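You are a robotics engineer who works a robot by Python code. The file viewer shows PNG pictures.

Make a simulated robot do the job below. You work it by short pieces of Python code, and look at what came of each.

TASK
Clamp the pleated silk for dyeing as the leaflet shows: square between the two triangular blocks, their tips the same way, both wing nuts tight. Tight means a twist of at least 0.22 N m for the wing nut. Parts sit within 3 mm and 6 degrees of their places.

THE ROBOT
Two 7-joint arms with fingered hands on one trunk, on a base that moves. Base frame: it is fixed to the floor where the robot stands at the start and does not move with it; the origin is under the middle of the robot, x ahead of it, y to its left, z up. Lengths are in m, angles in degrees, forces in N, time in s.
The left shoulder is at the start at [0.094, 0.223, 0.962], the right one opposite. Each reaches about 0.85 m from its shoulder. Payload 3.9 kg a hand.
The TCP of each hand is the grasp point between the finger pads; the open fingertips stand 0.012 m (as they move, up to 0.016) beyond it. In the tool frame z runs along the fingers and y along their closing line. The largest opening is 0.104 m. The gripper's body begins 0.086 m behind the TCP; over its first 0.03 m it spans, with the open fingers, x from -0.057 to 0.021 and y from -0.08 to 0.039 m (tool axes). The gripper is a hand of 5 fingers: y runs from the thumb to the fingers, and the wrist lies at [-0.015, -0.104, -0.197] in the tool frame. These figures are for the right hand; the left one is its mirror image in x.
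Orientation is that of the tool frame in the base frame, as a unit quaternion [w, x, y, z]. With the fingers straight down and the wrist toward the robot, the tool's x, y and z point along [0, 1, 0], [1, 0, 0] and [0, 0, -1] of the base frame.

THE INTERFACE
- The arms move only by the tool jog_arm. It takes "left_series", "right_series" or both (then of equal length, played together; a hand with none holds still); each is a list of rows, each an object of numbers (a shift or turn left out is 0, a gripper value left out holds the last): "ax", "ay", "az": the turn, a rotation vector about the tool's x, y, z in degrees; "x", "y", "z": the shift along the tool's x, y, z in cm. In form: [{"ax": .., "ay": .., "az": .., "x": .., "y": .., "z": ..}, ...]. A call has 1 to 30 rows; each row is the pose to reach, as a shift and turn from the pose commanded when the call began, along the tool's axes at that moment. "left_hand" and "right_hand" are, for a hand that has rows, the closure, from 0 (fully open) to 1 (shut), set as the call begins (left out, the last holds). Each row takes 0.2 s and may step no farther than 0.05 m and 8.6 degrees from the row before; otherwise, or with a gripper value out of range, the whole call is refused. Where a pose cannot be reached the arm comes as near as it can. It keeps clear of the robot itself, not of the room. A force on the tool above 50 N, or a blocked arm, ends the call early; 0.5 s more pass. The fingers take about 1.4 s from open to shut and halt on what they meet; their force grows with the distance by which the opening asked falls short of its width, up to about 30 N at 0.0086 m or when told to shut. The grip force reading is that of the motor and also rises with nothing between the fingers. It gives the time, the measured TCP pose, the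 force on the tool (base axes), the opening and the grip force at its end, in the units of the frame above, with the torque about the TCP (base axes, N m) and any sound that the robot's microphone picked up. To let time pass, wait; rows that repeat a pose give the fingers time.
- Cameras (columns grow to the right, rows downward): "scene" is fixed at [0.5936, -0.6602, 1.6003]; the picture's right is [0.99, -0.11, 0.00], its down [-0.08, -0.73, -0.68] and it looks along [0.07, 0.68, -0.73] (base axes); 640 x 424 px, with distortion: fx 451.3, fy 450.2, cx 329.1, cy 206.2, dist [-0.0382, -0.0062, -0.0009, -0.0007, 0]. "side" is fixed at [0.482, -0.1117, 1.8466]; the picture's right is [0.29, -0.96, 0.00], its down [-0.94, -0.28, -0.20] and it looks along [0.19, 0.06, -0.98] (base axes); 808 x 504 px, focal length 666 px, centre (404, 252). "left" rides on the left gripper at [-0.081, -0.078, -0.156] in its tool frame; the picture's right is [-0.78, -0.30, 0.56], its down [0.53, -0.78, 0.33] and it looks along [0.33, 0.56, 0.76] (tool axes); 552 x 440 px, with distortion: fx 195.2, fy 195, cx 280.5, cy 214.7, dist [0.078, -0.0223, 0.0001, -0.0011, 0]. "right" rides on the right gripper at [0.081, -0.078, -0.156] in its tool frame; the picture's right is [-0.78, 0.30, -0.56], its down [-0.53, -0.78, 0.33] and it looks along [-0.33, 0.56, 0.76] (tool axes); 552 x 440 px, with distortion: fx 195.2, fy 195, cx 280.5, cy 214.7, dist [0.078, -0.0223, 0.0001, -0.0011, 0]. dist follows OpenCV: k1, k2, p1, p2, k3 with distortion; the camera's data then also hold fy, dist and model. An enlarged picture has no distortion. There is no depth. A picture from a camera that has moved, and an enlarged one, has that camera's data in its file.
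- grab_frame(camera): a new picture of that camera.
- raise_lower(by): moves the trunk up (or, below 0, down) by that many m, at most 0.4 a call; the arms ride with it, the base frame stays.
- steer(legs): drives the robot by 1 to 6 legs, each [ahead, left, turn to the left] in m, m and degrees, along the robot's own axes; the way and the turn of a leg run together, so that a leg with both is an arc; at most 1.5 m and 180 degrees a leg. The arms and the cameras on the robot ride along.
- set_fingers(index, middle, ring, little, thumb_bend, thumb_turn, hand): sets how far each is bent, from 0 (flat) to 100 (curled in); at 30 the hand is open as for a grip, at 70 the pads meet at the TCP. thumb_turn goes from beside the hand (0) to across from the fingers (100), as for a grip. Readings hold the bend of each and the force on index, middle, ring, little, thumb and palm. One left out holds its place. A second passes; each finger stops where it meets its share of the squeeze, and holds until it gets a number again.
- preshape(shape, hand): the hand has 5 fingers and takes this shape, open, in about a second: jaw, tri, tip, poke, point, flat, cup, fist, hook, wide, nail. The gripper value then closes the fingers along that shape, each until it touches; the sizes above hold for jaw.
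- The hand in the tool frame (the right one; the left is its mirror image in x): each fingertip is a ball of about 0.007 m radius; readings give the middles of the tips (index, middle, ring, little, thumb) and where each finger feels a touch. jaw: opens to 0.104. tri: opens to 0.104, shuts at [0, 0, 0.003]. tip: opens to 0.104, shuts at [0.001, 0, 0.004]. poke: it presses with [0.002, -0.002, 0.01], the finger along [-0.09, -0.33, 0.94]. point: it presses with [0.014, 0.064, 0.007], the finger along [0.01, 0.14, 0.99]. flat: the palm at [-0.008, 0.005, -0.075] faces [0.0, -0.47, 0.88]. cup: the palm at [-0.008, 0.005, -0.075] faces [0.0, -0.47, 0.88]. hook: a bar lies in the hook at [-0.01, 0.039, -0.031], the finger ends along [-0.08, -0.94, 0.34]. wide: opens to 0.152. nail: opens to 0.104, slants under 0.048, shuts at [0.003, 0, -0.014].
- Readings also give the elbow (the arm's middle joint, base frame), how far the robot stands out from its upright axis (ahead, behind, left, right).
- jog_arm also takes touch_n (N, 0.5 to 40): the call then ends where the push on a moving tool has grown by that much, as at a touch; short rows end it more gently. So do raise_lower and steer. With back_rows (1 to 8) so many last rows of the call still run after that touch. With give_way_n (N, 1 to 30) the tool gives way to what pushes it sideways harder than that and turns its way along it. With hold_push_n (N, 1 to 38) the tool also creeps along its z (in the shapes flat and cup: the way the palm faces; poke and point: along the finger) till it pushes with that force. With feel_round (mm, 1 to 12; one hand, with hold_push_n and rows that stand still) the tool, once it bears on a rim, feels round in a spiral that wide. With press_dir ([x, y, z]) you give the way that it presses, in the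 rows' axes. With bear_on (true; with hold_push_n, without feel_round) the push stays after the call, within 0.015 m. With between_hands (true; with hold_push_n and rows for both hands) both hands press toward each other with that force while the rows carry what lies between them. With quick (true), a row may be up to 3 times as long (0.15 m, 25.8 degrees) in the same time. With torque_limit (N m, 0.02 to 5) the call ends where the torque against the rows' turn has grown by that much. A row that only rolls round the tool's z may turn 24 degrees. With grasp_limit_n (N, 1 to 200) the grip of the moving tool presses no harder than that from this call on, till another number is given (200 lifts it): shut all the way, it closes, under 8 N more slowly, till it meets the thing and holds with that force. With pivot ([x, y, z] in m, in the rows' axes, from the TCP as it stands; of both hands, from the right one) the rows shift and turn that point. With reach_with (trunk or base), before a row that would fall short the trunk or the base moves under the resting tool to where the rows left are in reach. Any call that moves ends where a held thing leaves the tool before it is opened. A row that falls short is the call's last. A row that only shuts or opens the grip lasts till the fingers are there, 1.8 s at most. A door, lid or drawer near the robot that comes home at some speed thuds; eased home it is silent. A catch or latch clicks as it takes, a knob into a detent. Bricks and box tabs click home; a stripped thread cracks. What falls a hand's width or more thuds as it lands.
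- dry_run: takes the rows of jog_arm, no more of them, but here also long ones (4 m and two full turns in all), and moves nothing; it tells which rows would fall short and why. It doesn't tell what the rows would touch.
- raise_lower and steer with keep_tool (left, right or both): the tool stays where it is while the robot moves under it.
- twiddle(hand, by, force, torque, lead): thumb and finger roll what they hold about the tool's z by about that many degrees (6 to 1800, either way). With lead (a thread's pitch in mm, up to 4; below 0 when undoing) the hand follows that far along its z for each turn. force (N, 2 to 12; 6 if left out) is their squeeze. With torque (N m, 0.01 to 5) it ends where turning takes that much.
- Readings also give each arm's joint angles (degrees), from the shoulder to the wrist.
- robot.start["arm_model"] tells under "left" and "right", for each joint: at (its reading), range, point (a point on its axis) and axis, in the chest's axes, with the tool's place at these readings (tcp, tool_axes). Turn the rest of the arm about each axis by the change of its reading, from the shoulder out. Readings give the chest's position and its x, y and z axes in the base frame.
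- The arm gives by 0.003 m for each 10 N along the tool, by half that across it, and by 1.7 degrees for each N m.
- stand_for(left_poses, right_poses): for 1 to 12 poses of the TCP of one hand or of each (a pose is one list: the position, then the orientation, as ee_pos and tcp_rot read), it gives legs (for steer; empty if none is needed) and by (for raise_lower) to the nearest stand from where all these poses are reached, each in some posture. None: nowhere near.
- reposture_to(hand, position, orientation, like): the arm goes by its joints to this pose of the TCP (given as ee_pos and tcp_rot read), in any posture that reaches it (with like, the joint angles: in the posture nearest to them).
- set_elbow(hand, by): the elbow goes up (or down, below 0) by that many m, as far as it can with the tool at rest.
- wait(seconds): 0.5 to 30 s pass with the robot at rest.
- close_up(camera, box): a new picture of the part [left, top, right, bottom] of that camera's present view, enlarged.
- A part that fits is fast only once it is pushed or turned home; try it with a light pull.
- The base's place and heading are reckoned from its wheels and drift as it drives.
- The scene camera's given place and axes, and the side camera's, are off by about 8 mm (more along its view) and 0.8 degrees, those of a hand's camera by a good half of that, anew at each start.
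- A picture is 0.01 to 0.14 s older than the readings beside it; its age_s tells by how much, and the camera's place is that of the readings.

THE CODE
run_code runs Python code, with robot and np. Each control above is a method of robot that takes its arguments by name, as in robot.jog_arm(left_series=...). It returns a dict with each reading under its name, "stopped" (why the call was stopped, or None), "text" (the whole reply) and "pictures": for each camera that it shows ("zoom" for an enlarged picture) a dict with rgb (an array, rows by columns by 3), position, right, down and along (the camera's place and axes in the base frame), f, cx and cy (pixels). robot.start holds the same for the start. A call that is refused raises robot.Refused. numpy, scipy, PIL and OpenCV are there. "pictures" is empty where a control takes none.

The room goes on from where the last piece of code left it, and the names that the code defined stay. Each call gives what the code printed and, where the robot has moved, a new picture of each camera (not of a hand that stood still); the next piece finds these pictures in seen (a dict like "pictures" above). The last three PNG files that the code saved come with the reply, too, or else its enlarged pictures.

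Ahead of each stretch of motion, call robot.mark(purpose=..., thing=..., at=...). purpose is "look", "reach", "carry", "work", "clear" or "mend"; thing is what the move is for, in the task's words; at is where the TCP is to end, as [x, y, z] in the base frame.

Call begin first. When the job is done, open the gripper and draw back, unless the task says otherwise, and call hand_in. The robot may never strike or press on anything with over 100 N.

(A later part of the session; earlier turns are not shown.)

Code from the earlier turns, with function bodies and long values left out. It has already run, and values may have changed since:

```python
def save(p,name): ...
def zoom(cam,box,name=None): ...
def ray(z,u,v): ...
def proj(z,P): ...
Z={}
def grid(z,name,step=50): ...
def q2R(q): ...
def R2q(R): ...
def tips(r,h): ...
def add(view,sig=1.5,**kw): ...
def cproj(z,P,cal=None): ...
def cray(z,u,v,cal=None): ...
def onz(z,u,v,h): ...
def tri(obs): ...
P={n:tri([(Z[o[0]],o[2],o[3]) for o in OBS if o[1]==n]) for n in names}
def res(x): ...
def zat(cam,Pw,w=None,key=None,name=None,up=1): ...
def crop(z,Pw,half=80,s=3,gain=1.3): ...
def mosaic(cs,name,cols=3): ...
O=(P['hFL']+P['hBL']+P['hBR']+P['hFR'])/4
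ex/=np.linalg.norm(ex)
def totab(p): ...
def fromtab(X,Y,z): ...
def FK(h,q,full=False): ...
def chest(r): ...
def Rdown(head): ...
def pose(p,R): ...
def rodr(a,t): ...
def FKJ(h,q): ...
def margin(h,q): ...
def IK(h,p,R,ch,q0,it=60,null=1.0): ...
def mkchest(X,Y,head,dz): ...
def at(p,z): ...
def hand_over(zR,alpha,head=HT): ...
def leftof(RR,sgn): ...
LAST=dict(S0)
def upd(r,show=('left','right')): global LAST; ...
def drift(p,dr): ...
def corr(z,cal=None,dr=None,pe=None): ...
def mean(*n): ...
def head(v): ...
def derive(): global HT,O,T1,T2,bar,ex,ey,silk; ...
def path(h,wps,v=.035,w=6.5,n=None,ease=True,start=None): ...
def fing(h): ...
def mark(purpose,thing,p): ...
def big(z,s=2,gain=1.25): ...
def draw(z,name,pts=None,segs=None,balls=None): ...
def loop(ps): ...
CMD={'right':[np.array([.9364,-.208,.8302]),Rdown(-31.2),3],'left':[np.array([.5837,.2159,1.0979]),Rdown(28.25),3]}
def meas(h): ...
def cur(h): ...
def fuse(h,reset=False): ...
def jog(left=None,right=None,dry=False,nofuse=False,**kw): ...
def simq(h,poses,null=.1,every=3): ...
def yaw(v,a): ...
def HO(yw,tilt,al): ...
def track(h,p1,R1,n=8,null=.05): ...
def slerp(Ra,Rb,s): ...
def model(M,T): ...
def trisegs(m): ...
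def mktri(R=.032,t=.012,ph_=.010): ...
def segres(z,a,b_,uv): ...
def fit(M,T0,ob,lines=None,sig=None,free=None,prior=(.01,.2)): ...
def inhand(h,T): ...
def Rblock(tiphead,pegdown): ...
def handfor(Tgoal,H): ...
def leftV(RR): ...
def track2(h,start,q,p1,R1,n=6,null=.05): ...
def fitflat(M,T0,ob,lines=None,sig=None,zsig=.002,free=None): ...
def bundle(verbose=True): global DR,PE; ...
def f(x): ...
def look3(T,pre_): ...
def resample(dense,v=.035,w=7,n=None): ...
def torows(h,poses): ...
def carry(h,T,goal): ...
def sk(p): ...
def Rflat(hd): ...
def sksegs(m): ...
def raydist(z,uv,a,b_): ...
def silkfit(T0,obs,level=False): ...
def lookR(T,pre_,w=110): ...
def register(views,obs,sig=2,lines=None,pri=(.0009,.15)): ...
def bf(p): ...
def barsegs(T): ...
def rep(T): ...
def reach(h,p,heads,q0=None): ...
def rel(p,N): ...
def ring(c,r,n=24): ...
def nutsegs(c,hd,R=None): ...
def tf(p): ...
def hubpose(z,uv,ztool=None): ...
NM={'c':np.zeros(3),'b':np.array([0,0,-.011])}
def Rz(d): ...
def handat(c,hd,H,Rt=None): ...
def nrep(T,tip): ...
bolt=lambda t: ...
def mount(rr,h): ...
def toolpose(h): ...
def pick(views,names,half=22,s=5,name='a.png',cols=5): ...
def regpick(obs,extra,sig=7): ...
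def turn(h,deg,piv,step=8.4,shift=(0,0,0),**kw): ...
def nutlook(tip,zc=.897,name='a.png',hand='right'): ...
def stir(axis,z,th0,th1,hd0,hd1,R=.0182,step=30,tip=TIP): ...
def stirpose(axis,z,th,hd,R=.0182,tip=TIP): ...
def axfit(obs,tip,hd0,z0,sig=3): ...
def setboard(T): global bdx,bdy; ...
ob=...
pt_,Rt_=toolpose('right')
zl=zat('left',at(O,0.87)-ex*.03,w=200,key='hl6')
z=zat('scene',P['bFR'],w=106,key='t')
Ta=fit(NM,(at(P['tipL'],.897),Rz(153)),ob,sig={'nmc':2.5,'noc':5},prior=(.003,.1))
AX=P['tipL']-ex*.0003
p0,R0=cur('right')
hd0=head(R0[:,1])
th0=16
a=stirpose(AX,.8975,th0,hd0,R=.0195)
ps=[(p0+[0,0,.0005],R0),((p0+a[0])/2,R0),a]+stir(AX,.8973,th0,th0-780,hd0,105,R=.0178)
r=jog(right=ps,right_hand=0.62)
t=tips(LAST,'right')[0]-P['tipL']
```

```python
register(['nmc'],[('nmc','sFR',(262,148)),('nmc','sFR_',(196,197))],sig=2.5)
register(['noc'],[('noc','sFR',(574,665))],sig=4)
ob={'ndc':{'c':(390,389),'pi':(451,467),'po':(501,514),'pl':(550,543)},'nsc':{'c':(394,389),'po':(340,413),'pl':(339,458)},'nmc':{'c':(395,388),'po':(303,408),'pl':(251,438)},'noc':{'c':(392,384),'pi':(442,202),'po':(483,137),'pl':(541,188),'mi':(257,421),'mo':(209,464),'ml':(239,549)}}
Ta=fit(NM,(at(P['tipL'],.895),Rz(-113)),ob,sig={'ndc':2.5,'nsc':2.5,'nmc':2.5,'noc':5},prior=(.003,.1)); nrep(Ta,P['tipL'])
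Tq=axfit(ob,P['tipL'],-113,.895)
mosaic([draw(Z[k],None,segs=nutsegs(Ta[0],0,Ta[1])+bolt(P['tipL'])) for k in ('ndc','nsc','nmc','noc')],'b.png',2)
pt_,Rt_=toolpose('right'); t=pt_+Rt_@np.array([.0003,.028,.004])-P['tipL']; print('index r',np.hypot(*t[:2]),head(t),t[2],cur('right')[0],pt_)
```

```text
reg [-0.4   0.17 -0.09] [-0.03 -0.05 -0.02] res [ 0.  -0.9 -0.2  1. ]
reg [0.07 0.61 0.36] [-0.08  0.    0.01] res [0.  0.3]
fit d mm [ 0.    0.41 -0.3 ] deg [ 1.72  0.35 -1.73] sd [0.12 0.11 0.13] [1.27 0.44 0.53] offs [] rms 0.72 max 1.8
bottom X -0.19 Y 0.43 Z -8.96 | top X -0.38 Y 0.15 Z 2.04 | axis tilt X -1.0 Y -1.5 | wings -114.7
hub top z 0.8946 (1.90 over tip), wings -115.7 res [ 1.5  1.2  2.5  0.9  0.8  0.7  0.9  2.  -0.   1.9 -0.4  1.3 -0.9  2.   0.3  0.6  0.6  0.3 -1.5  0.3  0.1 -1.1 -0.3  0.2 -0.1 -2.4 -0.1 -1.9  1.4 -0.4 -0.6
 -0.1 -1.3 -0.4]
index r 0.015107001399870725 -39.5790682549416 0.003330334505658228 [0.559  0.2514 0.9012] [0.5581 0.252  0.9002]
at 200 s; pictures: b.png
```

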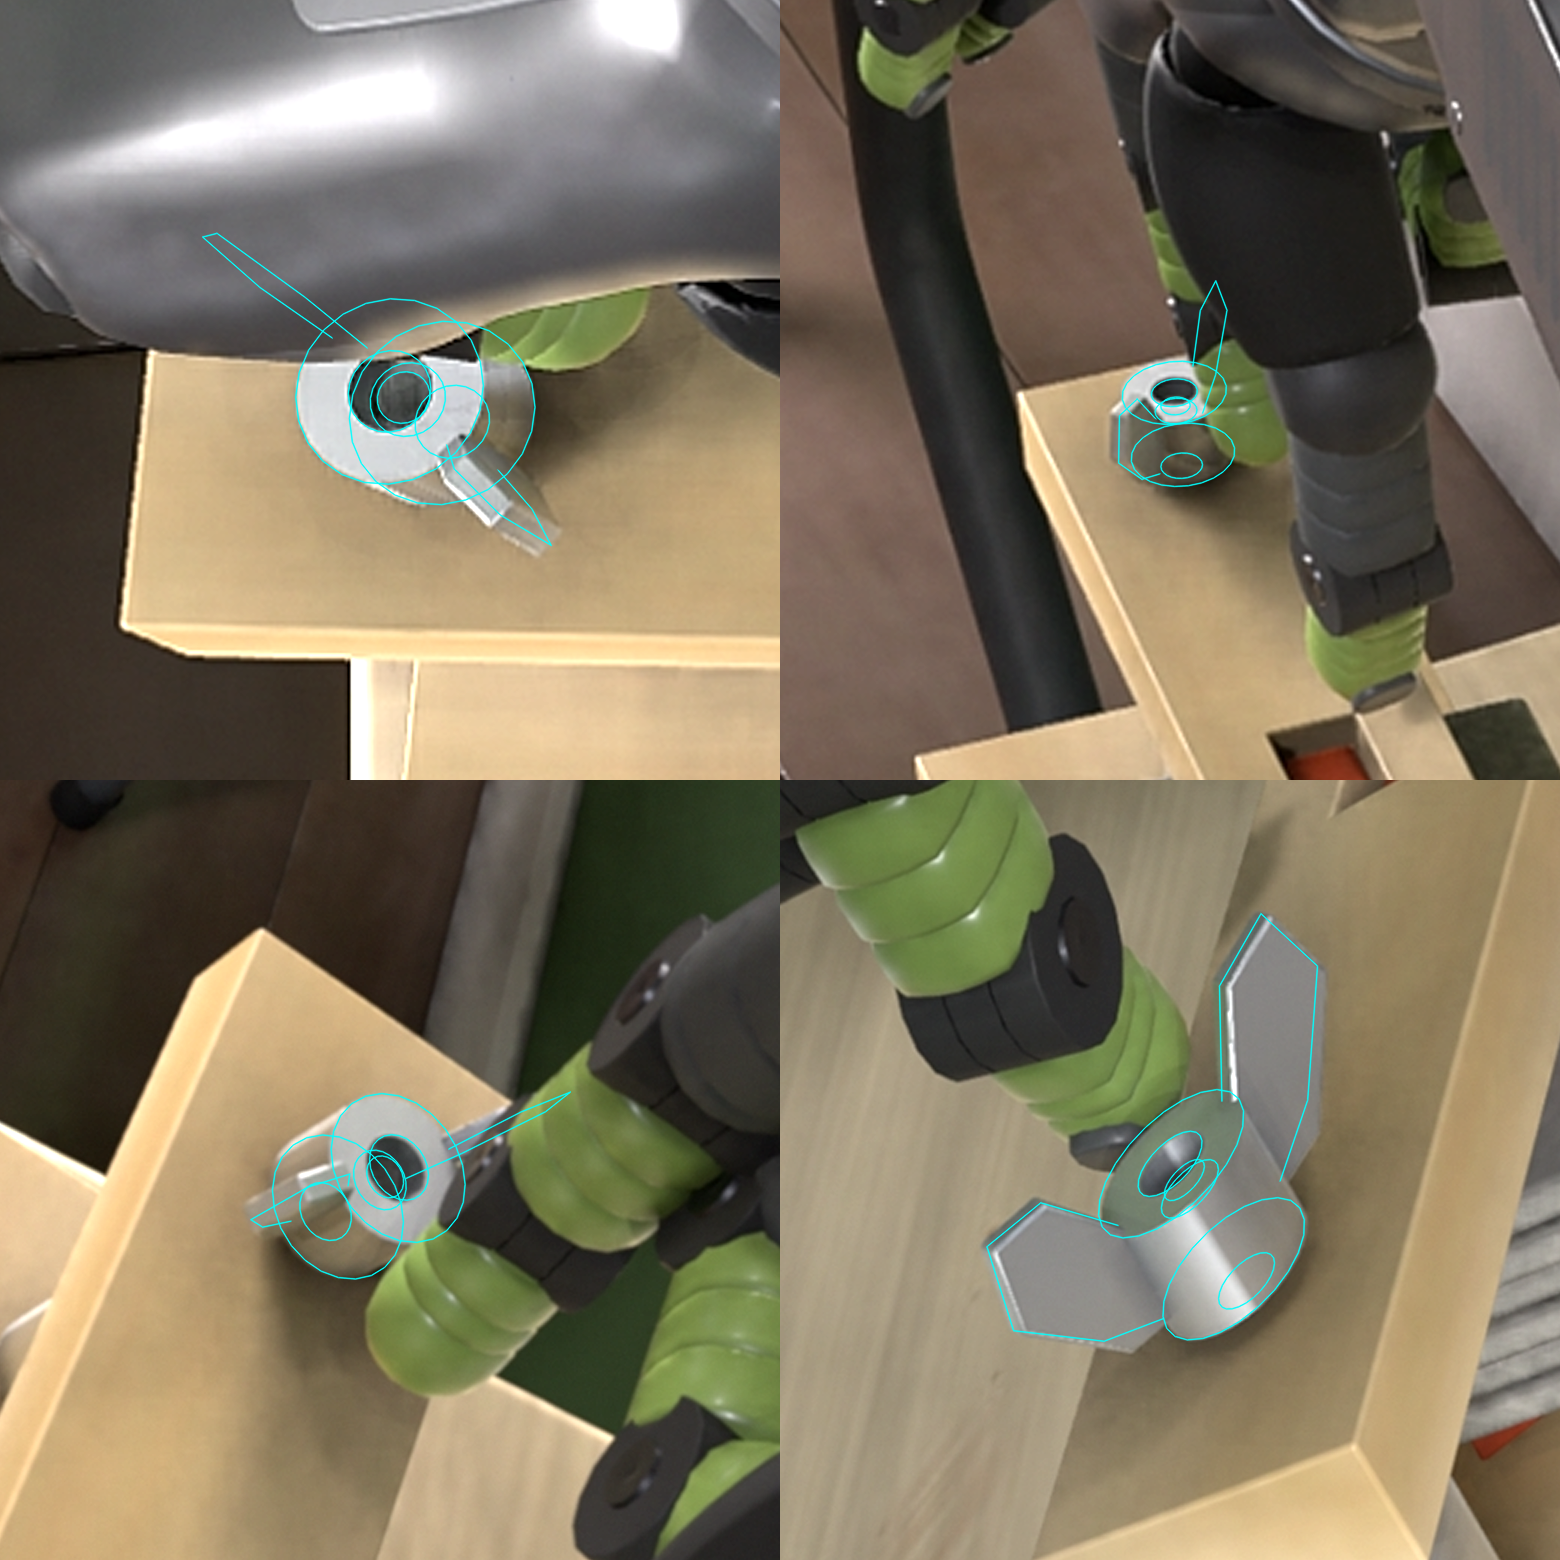

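```python
TIP=np.array([.0003,.0276,.004])
p0,R0=cur('right'); hd=head(R0[:,1])
ps=stir(P['tipL'],.8965,-42,-702,hd,hd+8,R=.0178,tip=TIP)
ps.append(stirpose(P['tipL'],.8965,-697,hd+8,R=.0175,tip=TIP))
r=jog(right=ps); fing('right'); print(r.get('right_touch'),r.get('heard'))
nutlook(P['tipL'],.894)
t=tips(LAST,'right')[0]-P['tipL']; print('index r',np.hypot(*t[:2]),head(t),t[2])
```

```text
t 204.8 stopped: None
  right p [0.564, 0.2696, 0.9006] head 112.7 z [ 0.002 -0.008 -1.   ] F [0.3, 0.7, 0.7] T [0.03, -0.03, 0.0] gap 0.0402 grip 0.1 q [86.5, 0.6, -83.2, 69.2, 92.0, -58.4, -19.8]
    right meas-cmd mm [-2.2 -0.5  0.1] deg [0.45 0.09 0.17]
   ["right joints allow a turn about the tool's z of: [120.0, -40.0]"]
right tips [[-0.0003, 0.0286, 0.0038], [-0.0088, -0.0038, -0.047], [-0.0253, -0.007, -0.0552], [-0.0354, -0.0087, -0.0624], [-0.0004, -0.0287, 0.0029]] bend [53.0, 93.0, 95.0, 96.0, 54.0, 100.0] forces [0.0, 0.0, 0.0, 0.0, 0.0, 0.0]
None None
index r 0.01602059352749861 27.900353489849106 0.00391081827563089
at 205 s; pictures: scene, right, side, a.png
```

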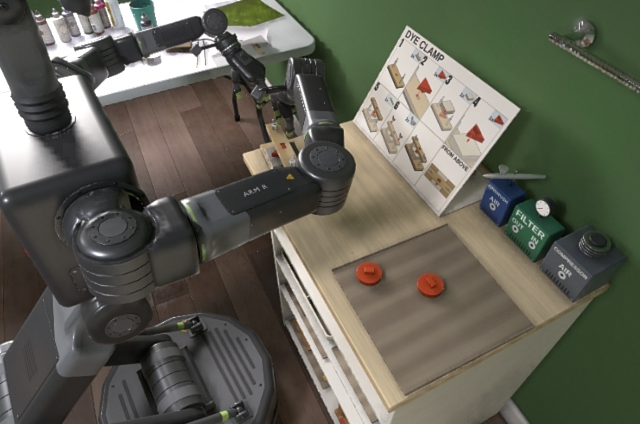

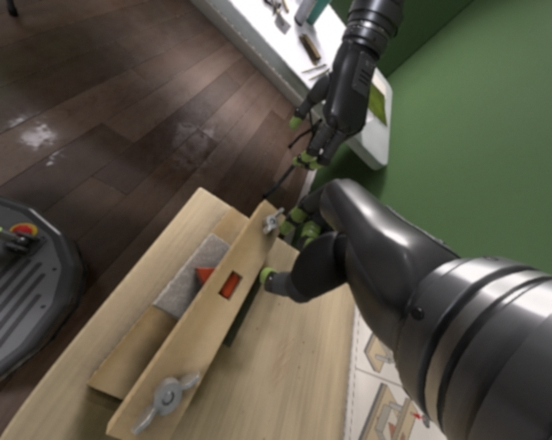

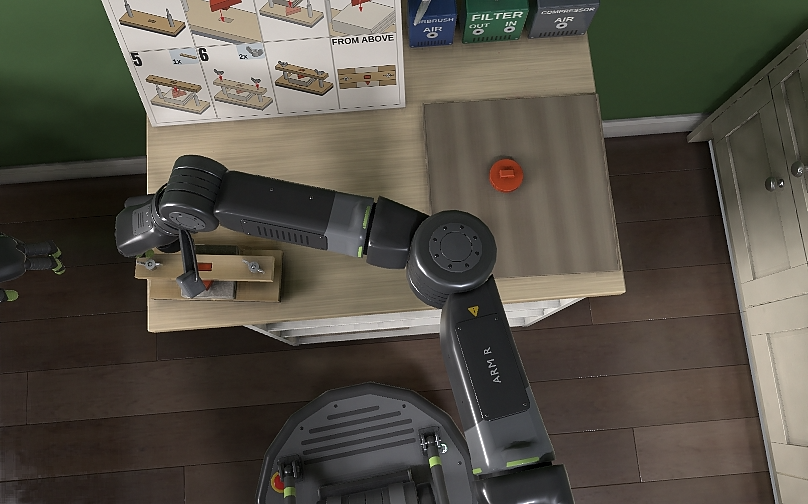

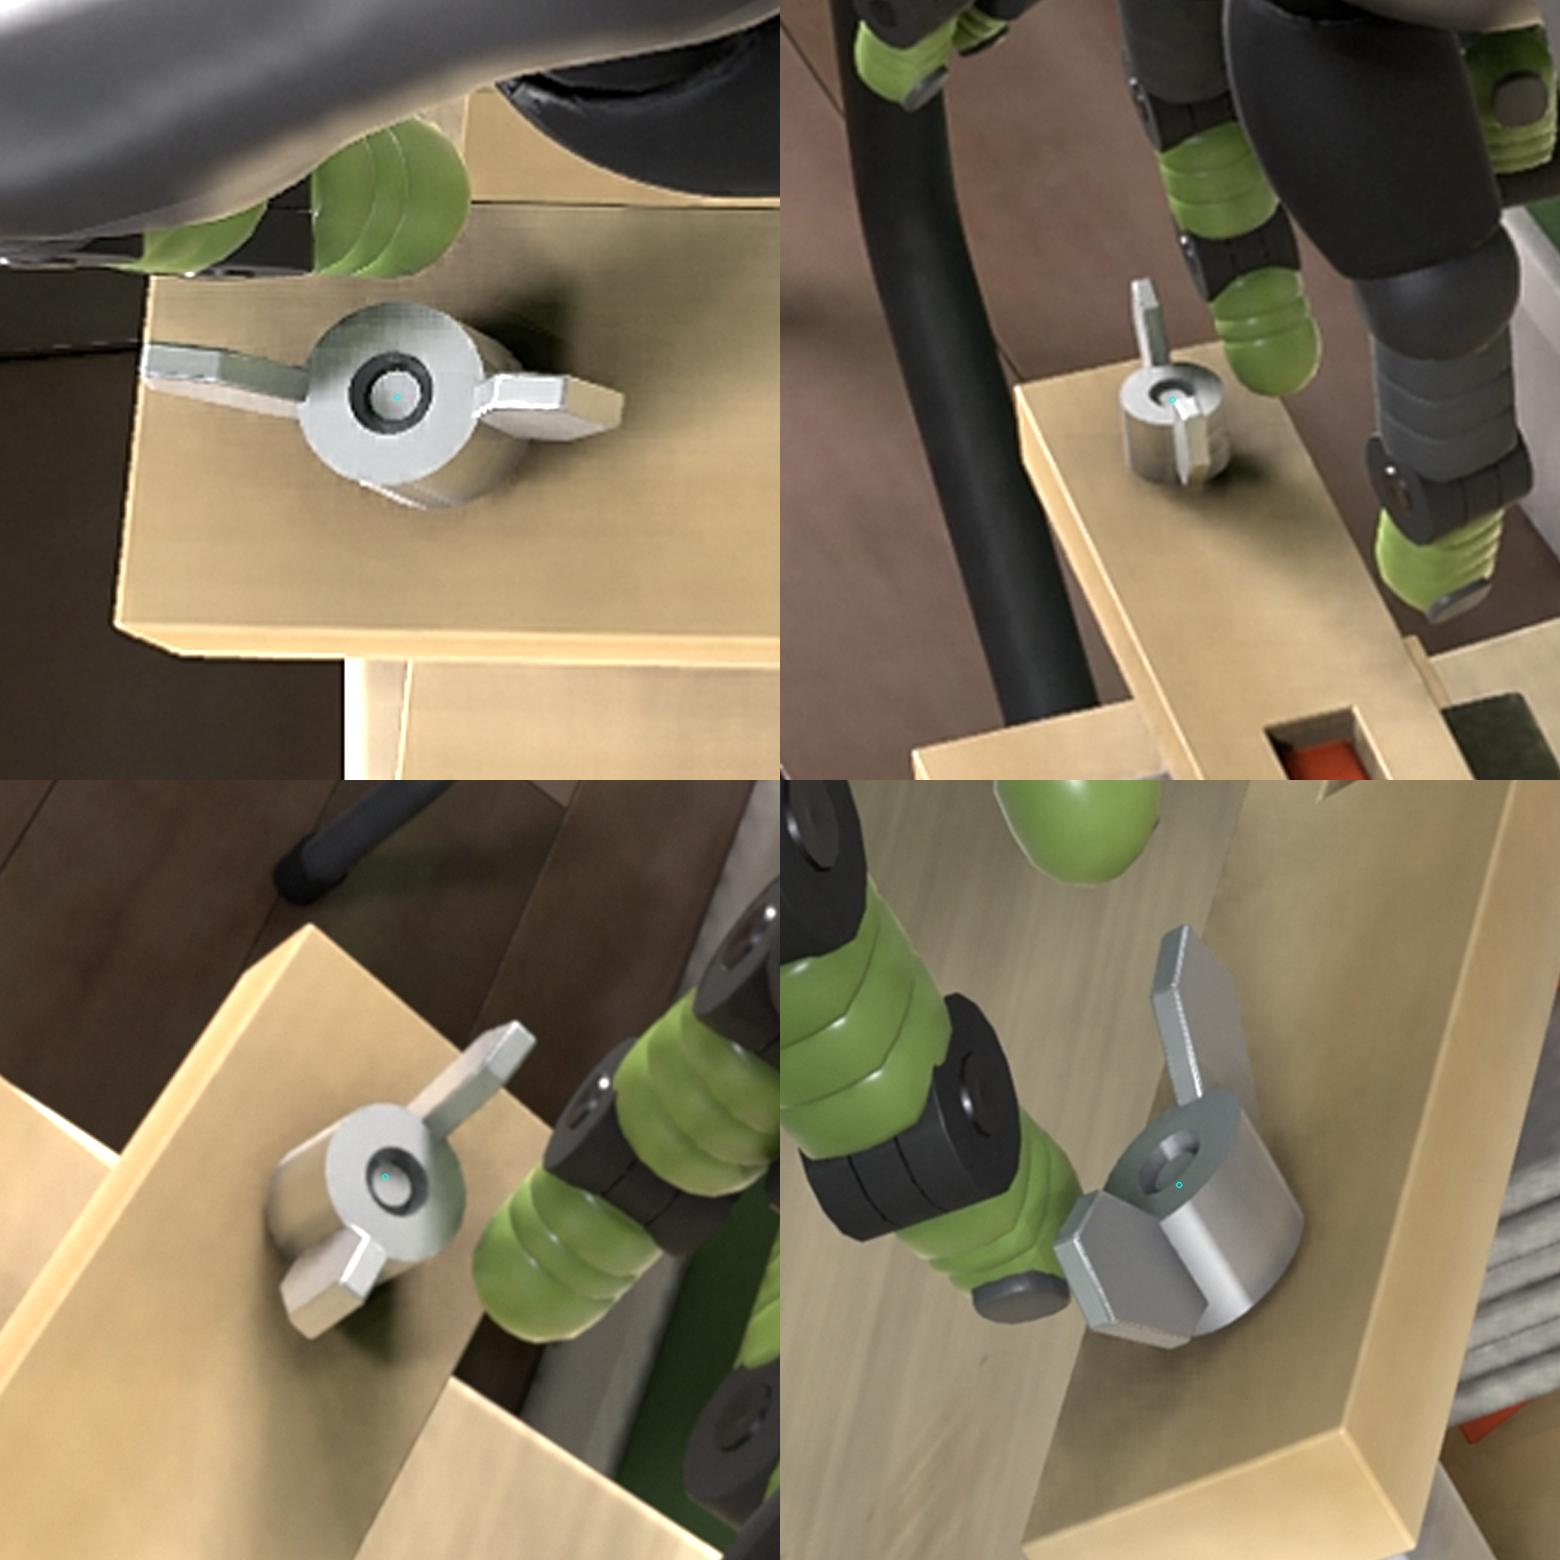

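```python
register(['nmc'],[('nmc','sFR',(310,144)),('nmc','sFR_',(243,193))],sig=2.5)
register(['noc'],[('noc','sFR',(563,650))],sig=4)
ob={'ndc':{'c':(390,393),'pi':(496,389),'po':(562,393),'pl':(621,408),'mi':(218,366),'mo':(149,361)},'nsc':{'c':(392,389),'mo':(362,281)},'nmc':{'c':(396,402),'po':(352,507),'pl':(296,548),'mi':(498,283),'mo':(525,250)},'noc':{'c':(389,380),'mo':(288,459),'ml':(316,547),'pi':(381,211),'po':(397,147)}}
Ta=fit(NM,(at(P['tipL'],.894),Rz(-76)),ob,sig={'ndc':2.5,'nsc':2.5,'nmc':2.5,'noc':5},prior=(.003,.1)); nrep(Ta,P['tipL'])
pt_,Rt_=toolpose('right'); print('cmd',cur('right')[0],'pic',pt_,'meas',meas('right')[0])
f=tri([(Z['ndc'],390,196),(Z['nsc'],491,347),(Z['nmc'],541,490)]); t=f-P['tipL']; print('index by pictures r',np.hypot(*t[:2]),head(t),t[2], 'vs cmd',(f-(cur('right')[0]+cur('right')[1]@TIP))*1000)
```

```text
reg [-0.41 -0.46 -0.1 ] [ 0.04 -0.04 -0.01] res [-0.4 -0.8  0.2  0.7]
reg [0.3  0.81 0.46] [-0.11  0.03  0.03] res [0.1 0.3]
fit d mm [ 0.07  0.34 -0.53] deg [ 1.02  0.09 -1.91] sd [0.11 0.1  0.13] [1.03 0.44 0.26] offs [] rms 1.10 max 4.1
bottom X -0.28 Y 0.38 Z -10.19 | top X -0.29 Y 0.19 Z 0.81 | axis tilt X -0.1 Y -1.0 | wings -77.9
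cmd [0.5656 0.27   0.9005] pic [0.5656 0.2687 0.8999] meas [0.564  0.2696 0.9006]
index by pictures r 0.015249337796958343 16.14616755961249 0.004941666090827912 vs cmd [-0.9317 -2.4731  1.1351]
at 205 s; pictures: none, as the robot has not moved
```

```python
p0,R0=cur('right'); hd=head(R0[:,1])
AX=P['tipL']+.002*np.array([np.cos(np.radians(-30)),np.sin(np.radians(-30)),0])
ps=stir(AX,.8953,22,22-300,hd,hd,R=.0168,step=25,tip=TIP)+stir(AX,.895,22-300,22-480,hd,hd,R=.0165,step=10,tip=TIP)
print(len(ps))
r=jog(right=ps,touch_n=3.9); fing('right'); print(r.get('right_touch'),r.get('heard'))
nutlook(P['tipL'],.893)
t=tips(LAST,'right')[0]-P['tipL']; print('index r',np.hypot(*t[:2]),head(t),t[2])
```

```text
30
t 210.1 stopped: stopped in row 18 (right hand): the force on the tool changed by as much as was asked; the commanded pose now lies on the row's line, as far along as the tool got
  right p [0.562, 0.2761, 0.8998] head 112.8 z [ 0.  0. -1.] F [-2.3, 2.4, -0.8] T [0.03, 0.0, -0.02] gap 0.0409 grip 0.0 q [85.8, -0.2, -82.6, 68.3, 91.1, -58.2, -20.1]
   ["right joints allow a turn about the tool's z of: [110.0, -40.0]", "stopped in row 18 (right hand): the force on the tool changed by as much as was asked; the commanded pose now lies on the row's line, as far along as the tool got"]
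right tips [[-0.0001, 0.0274, 0.0042], [-0.0088, -0.0038, -0.047], [-0.0253, -0.007, -0.0552], [-0.0354, -0.0087, -0.0624], [-0.0004, -0.0287, 0.0029]] bend [54.0, 93.0, 95.0, 96.0, 54.0, 100.0] forces [3.4, 0.0, 0.0, 0.0, 0.0, 0.0]
[[-0.0001, 0.0213, 0.0042], None, None, None, None] None
index r 0.01782496757230838 46.0017902209153 0.002935567656401128
at 210 s; pictures: scene, right, side, a.png
```

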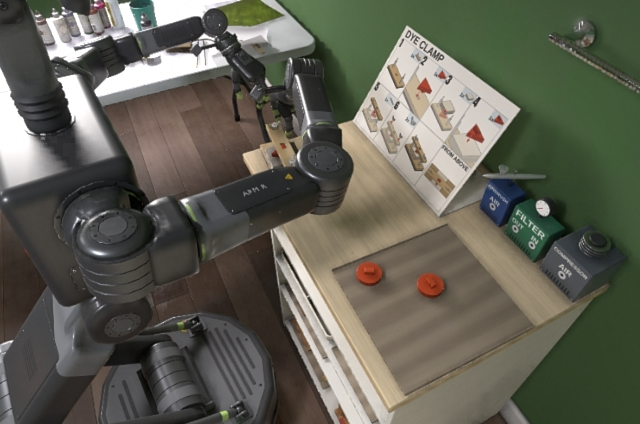

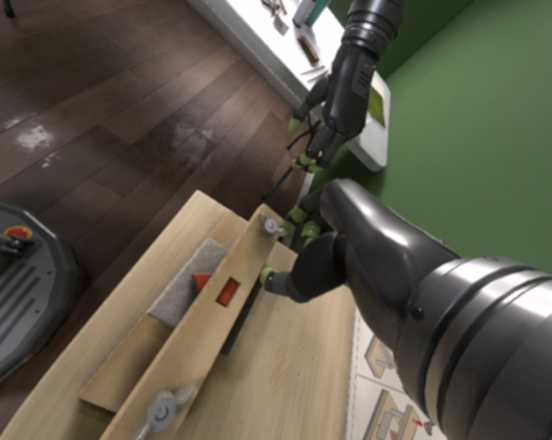

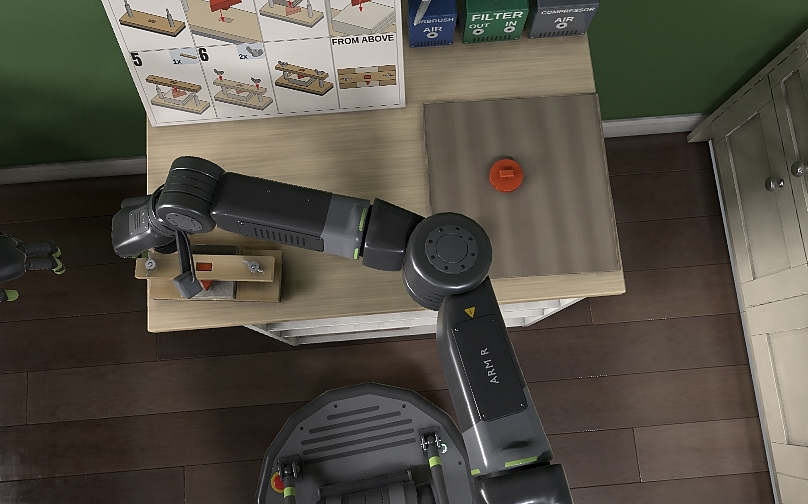

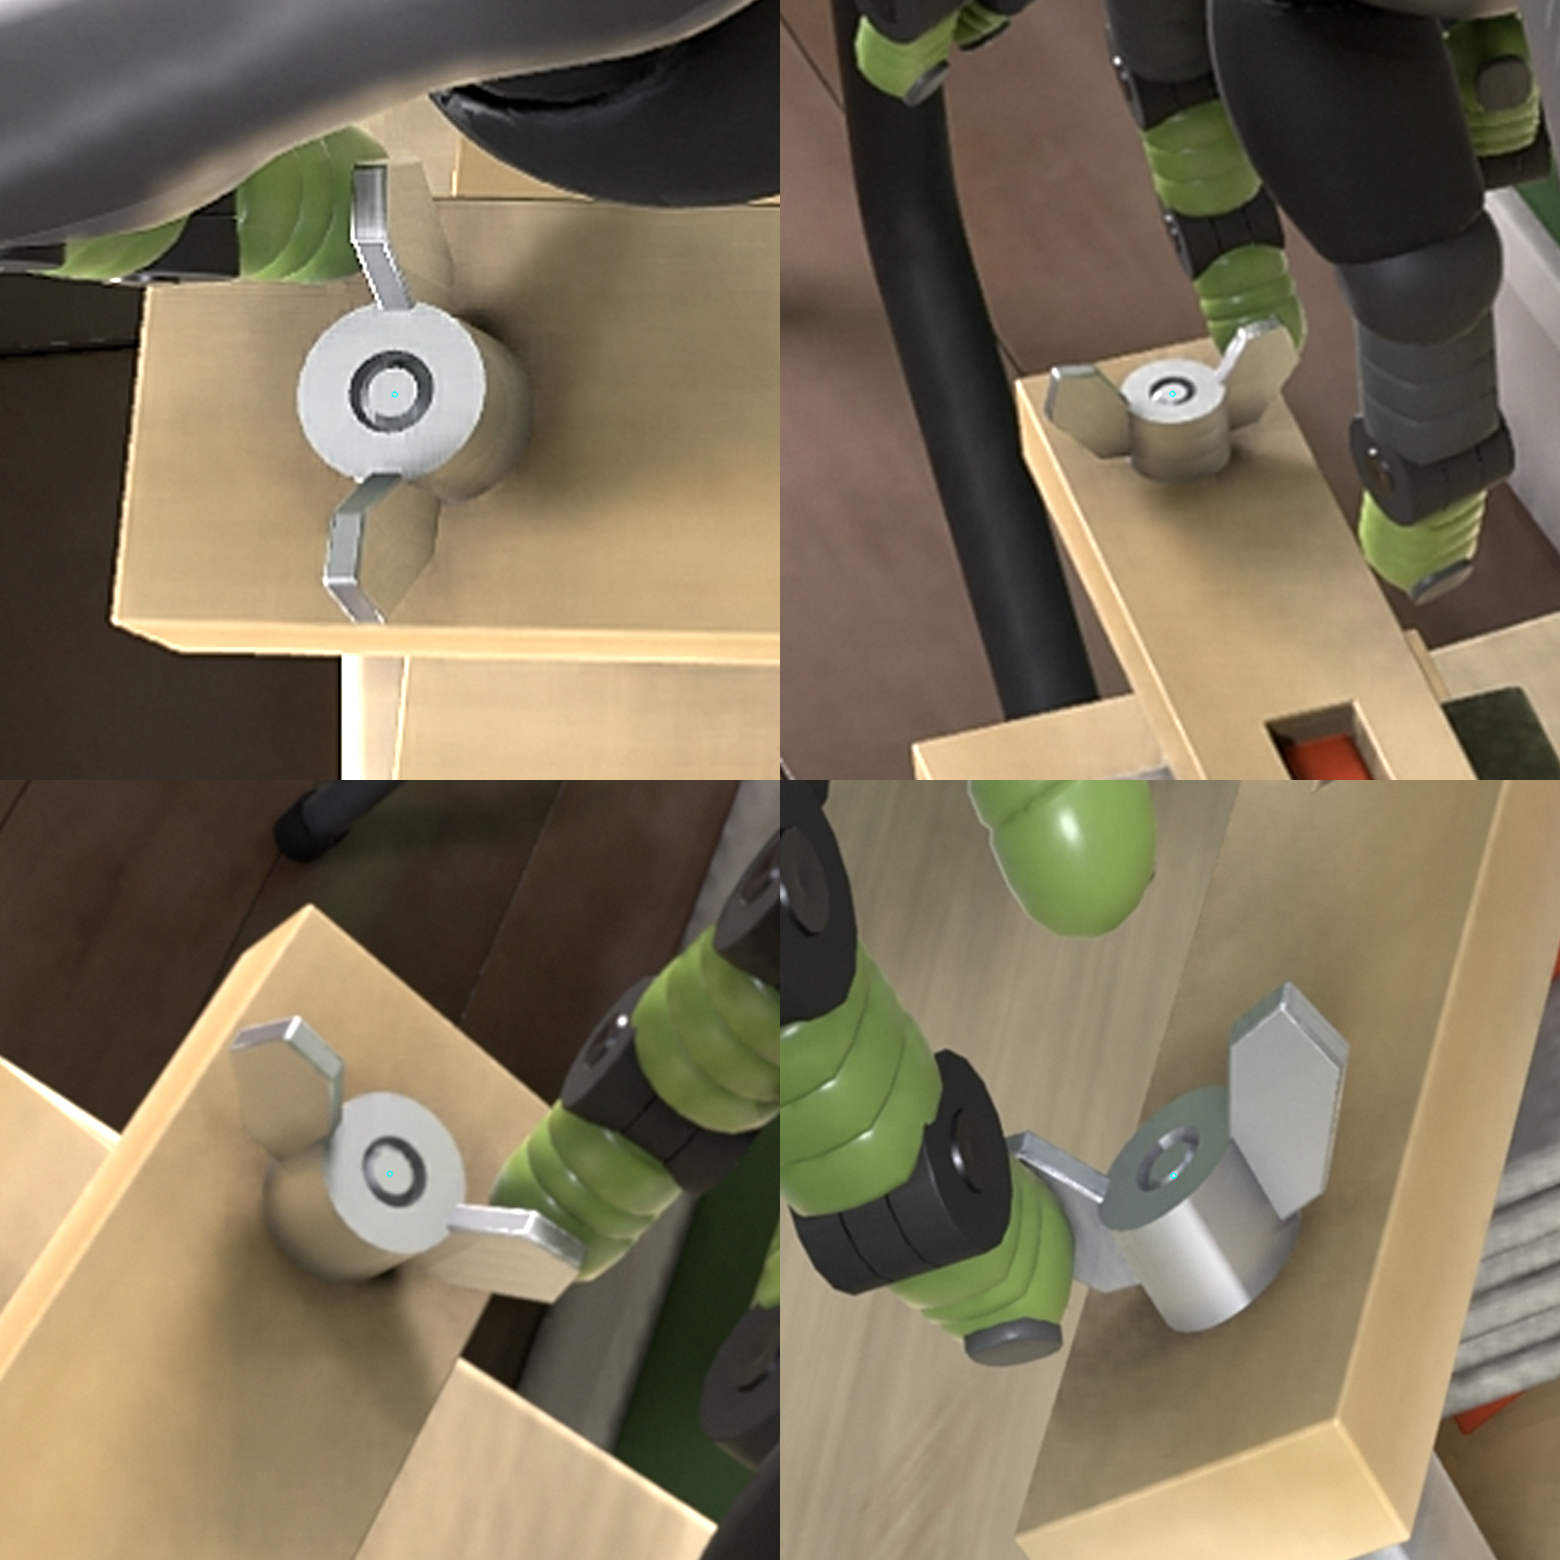

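```python
ob={'ndc':{'c':(392,391),'pi':(371,240),'po':(370,166),'mi':(349,512),'mo':(341,581)},'nsc':{'c':(392,392),'pi':(465,329),'po':(494,322),'mi':(309,369),'mo':(277,372)}}
TL=axfit(ob,P['tipL'],15,.8927,sig=2.5)
p0,R0=cur('right'); Rp=Rdown(82)
g=at(P['tipL'],.8958)-Rp@np.array([.0003,0,0])
wp=[(p0+(g-p0)*.5+[0,0,.001]+Rp[:,1]*.003,slerp(R0,Rp,.5)),(g,Rp)]
ps=path('right',wp,n=6)
for p,R in ps:
    t=p+R@np.array([0,.022,.004])-P['tipL']; u=p+R@np.array([0,-.023,.003])-P['tipL']; print('index %.1f %.0f thumb %.1f %.0f z %.4f'%(np.hypot(*t[:2])*1e3,head(t),np.hypot(*u[:2])*1e3,head(u),p[2]))
```

```text
hub top z 0.8933 (0.65 over tip), wings 17.2 res [-0.3  0.6 -0.4  0.4 -0.2  0.3  0.5  0.6 -0.7  0.9 -0.1 -0.9 -1.6  2.1  1.9 -1.5  2.1  0.1 -1.  -0.1]
index 17.1 39 thumb 42.5 -48 z 0.8997
index 19.1 54 thumb 35.7 -53 z 0.8994
index 20.9 65 thumb 29.1 -62 z 0.8987
index 21.9 74 thumb 24.5 -78 z 0.8974
index 22.1 79 thumb 23.0 -91 z 0.8964
index 22.0 81 thumb 23.0 -97 z 0.8958
at 210 s; pictures: none, as the robot has not moved
```

```python
mark('work','wing nut',g)
wp=[(p0+(g-p0)*.5+[0,0,.001],slerp(R0,Rp,.5)),(g,Rp)]
ps=path('right',wp,n=6)
r=jog(right=ps); fing('right'); print(r.get('right_touch'))
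nutlook(P['tipL'],.893)
```

```text
t 211.6 stopped: None
  right p [0.5393, 0.2875, 0.8947] head 81.9 z [-0.004 -0.004 -1.   ] F [1.0, 0.0, -0.8] T [0.01, 0.0, 0.01] gap 0.0403 grip 0.0 q [90.3, -1.7, -90.9, 79.9, 66.4, -56.4, 34.3]
    right meas-cmd mm [-0.1 -1.  -1.1] deg [0.24 0.21 0.15]
   ["right joints allow a turn about the tool's z of: [70.0, -70.0]"]
right tips [[-0.0004, 0.0258, 0.0039], [-0.0088, -0.0038, -0.047], [-0.0253, -0.007, -0.0552], [-0.0354, -0.0087, -0.0624], [-0.0004, -0.0287, 0.0029]] bend [55.0, 93.0, 95.0, 96.0, 55.0, 100.0] forces [0.1, 0.1, 0.0, 0.0, 0.1, 0.1]
None
at 212 s; pictures: scene, right, side, a.png
```

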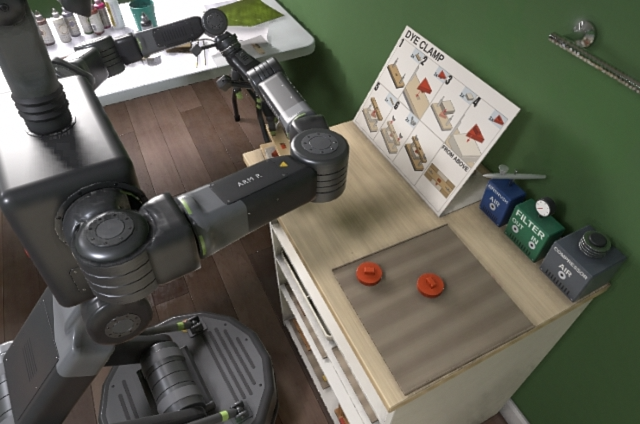

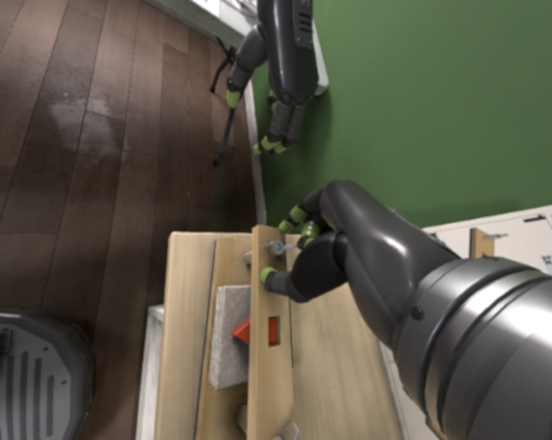

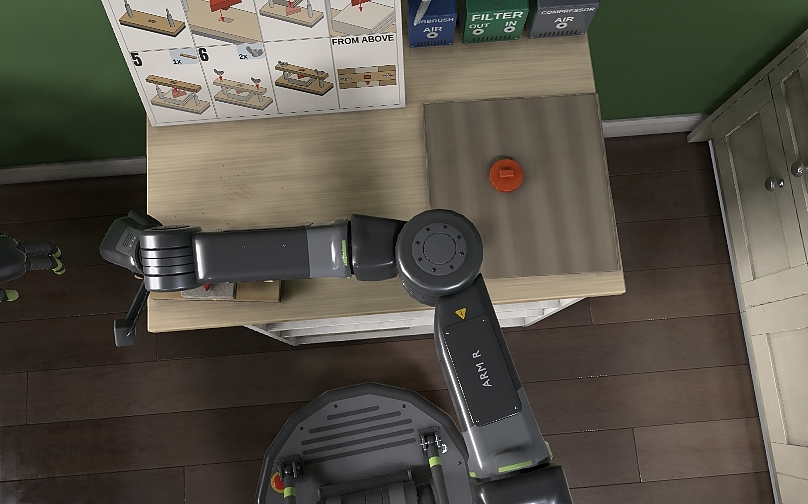

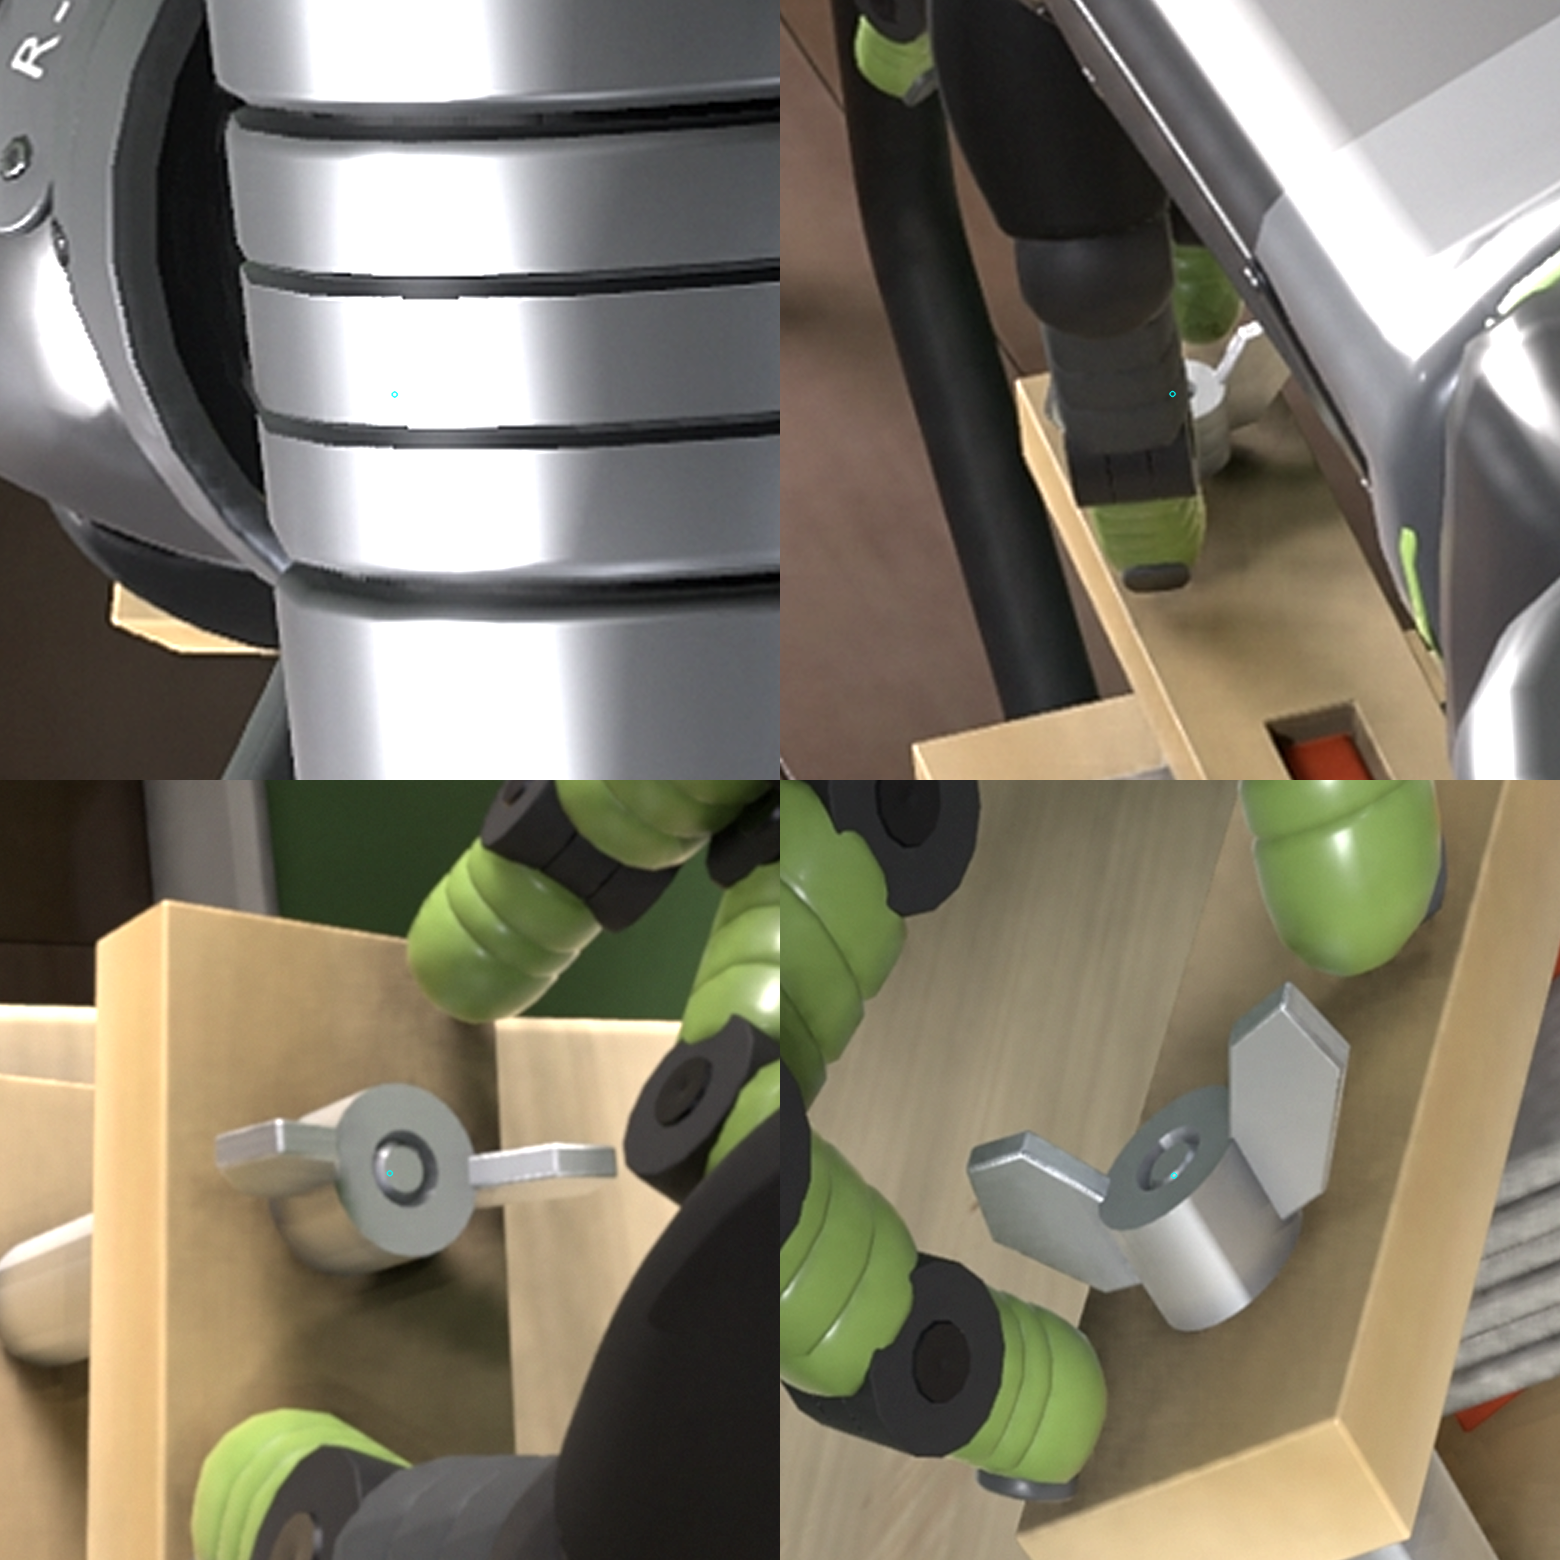

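```python
pt_,Rt_=toolpose('right')
def intool(z,uv,zz):
    z=dict(z); z['grp']=None
    p,d=cray(z,*uv); p=Rt_.T@(p-pt_); d=Rt_.T@d; return p+d*(zz-p[2])/d[2]
hub=intool(Z['nmc'],(405,390),.002); ix=intool(Z['nmc'],(481,164),.004); tb=intool(Z['nmc'],(280,718),.003)
print(hub*1000,ix*1000,tb*1000,pt_)
p0,R0=cur('right'); sh=np.array([hub[0]-.0004,hub[1]-.0002,0]); print(sh*1000)
```

```text
[1.0305 2.9626 2.    ] [ 0.3714 27.7264  4.    ] [  1.3445 -26.7274   3.    ] [0.5412 0.2864 0.8944]
[0.6305 2.7626 0.    ]
at 212 s; pictures: none, as the robot has not moved
```

```python
g=p0+R0@np.array([.0004,.0023,0])
r=jog(right=[(g,R0)]*6,right_hand=1.0,grasp_limit_n=25); fing('right'); print(r.get('right_touch'),r.get('right_mean force'))
nutlook(P['tipL'],.893)
```

```text
t 213.3 stopped: None
  right p [0.5401, 0.2875, 0.8952] head 82.0 z [-0.004 -0.004 -1.   ] F [-0.2, 0.5, -0.5] T [0.01, 0.01, 0.02] gap 0.0085 grip 22.6 q [90.2, -1.9, -90.8, 79.4, 66.6, -56.3, 33.9]
    right meas-cmd mm [ 0.8 -2.8 -0. ] deg [ 0.12  0.11 -0.05]
   ["right joints allow a turn about the tool's z of: [70.0, -70.0]"]
right tips [[0.0007, 0.0136, 0.0047], [-0.0088, -0.0038, -0.047], [-0.0253, -0.007, -0.0552], [-0.0354, -0.0087, -0.0624], [0.0004, -0.0133, 0.0031]] bend [63.0, 93.0, 95.0, 96.0, 67.0, 100.0] forces [2.2, 0.0, 0.0, 0.0, 1.4, 0.0]
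[[0.0005, 0.0081, 0.0039], None, None, None, [0.0016, -0.006, 0.003]] [0.15, 0.31, 0.04]
at 213 s; pictures: scene, right, side, a.png
```

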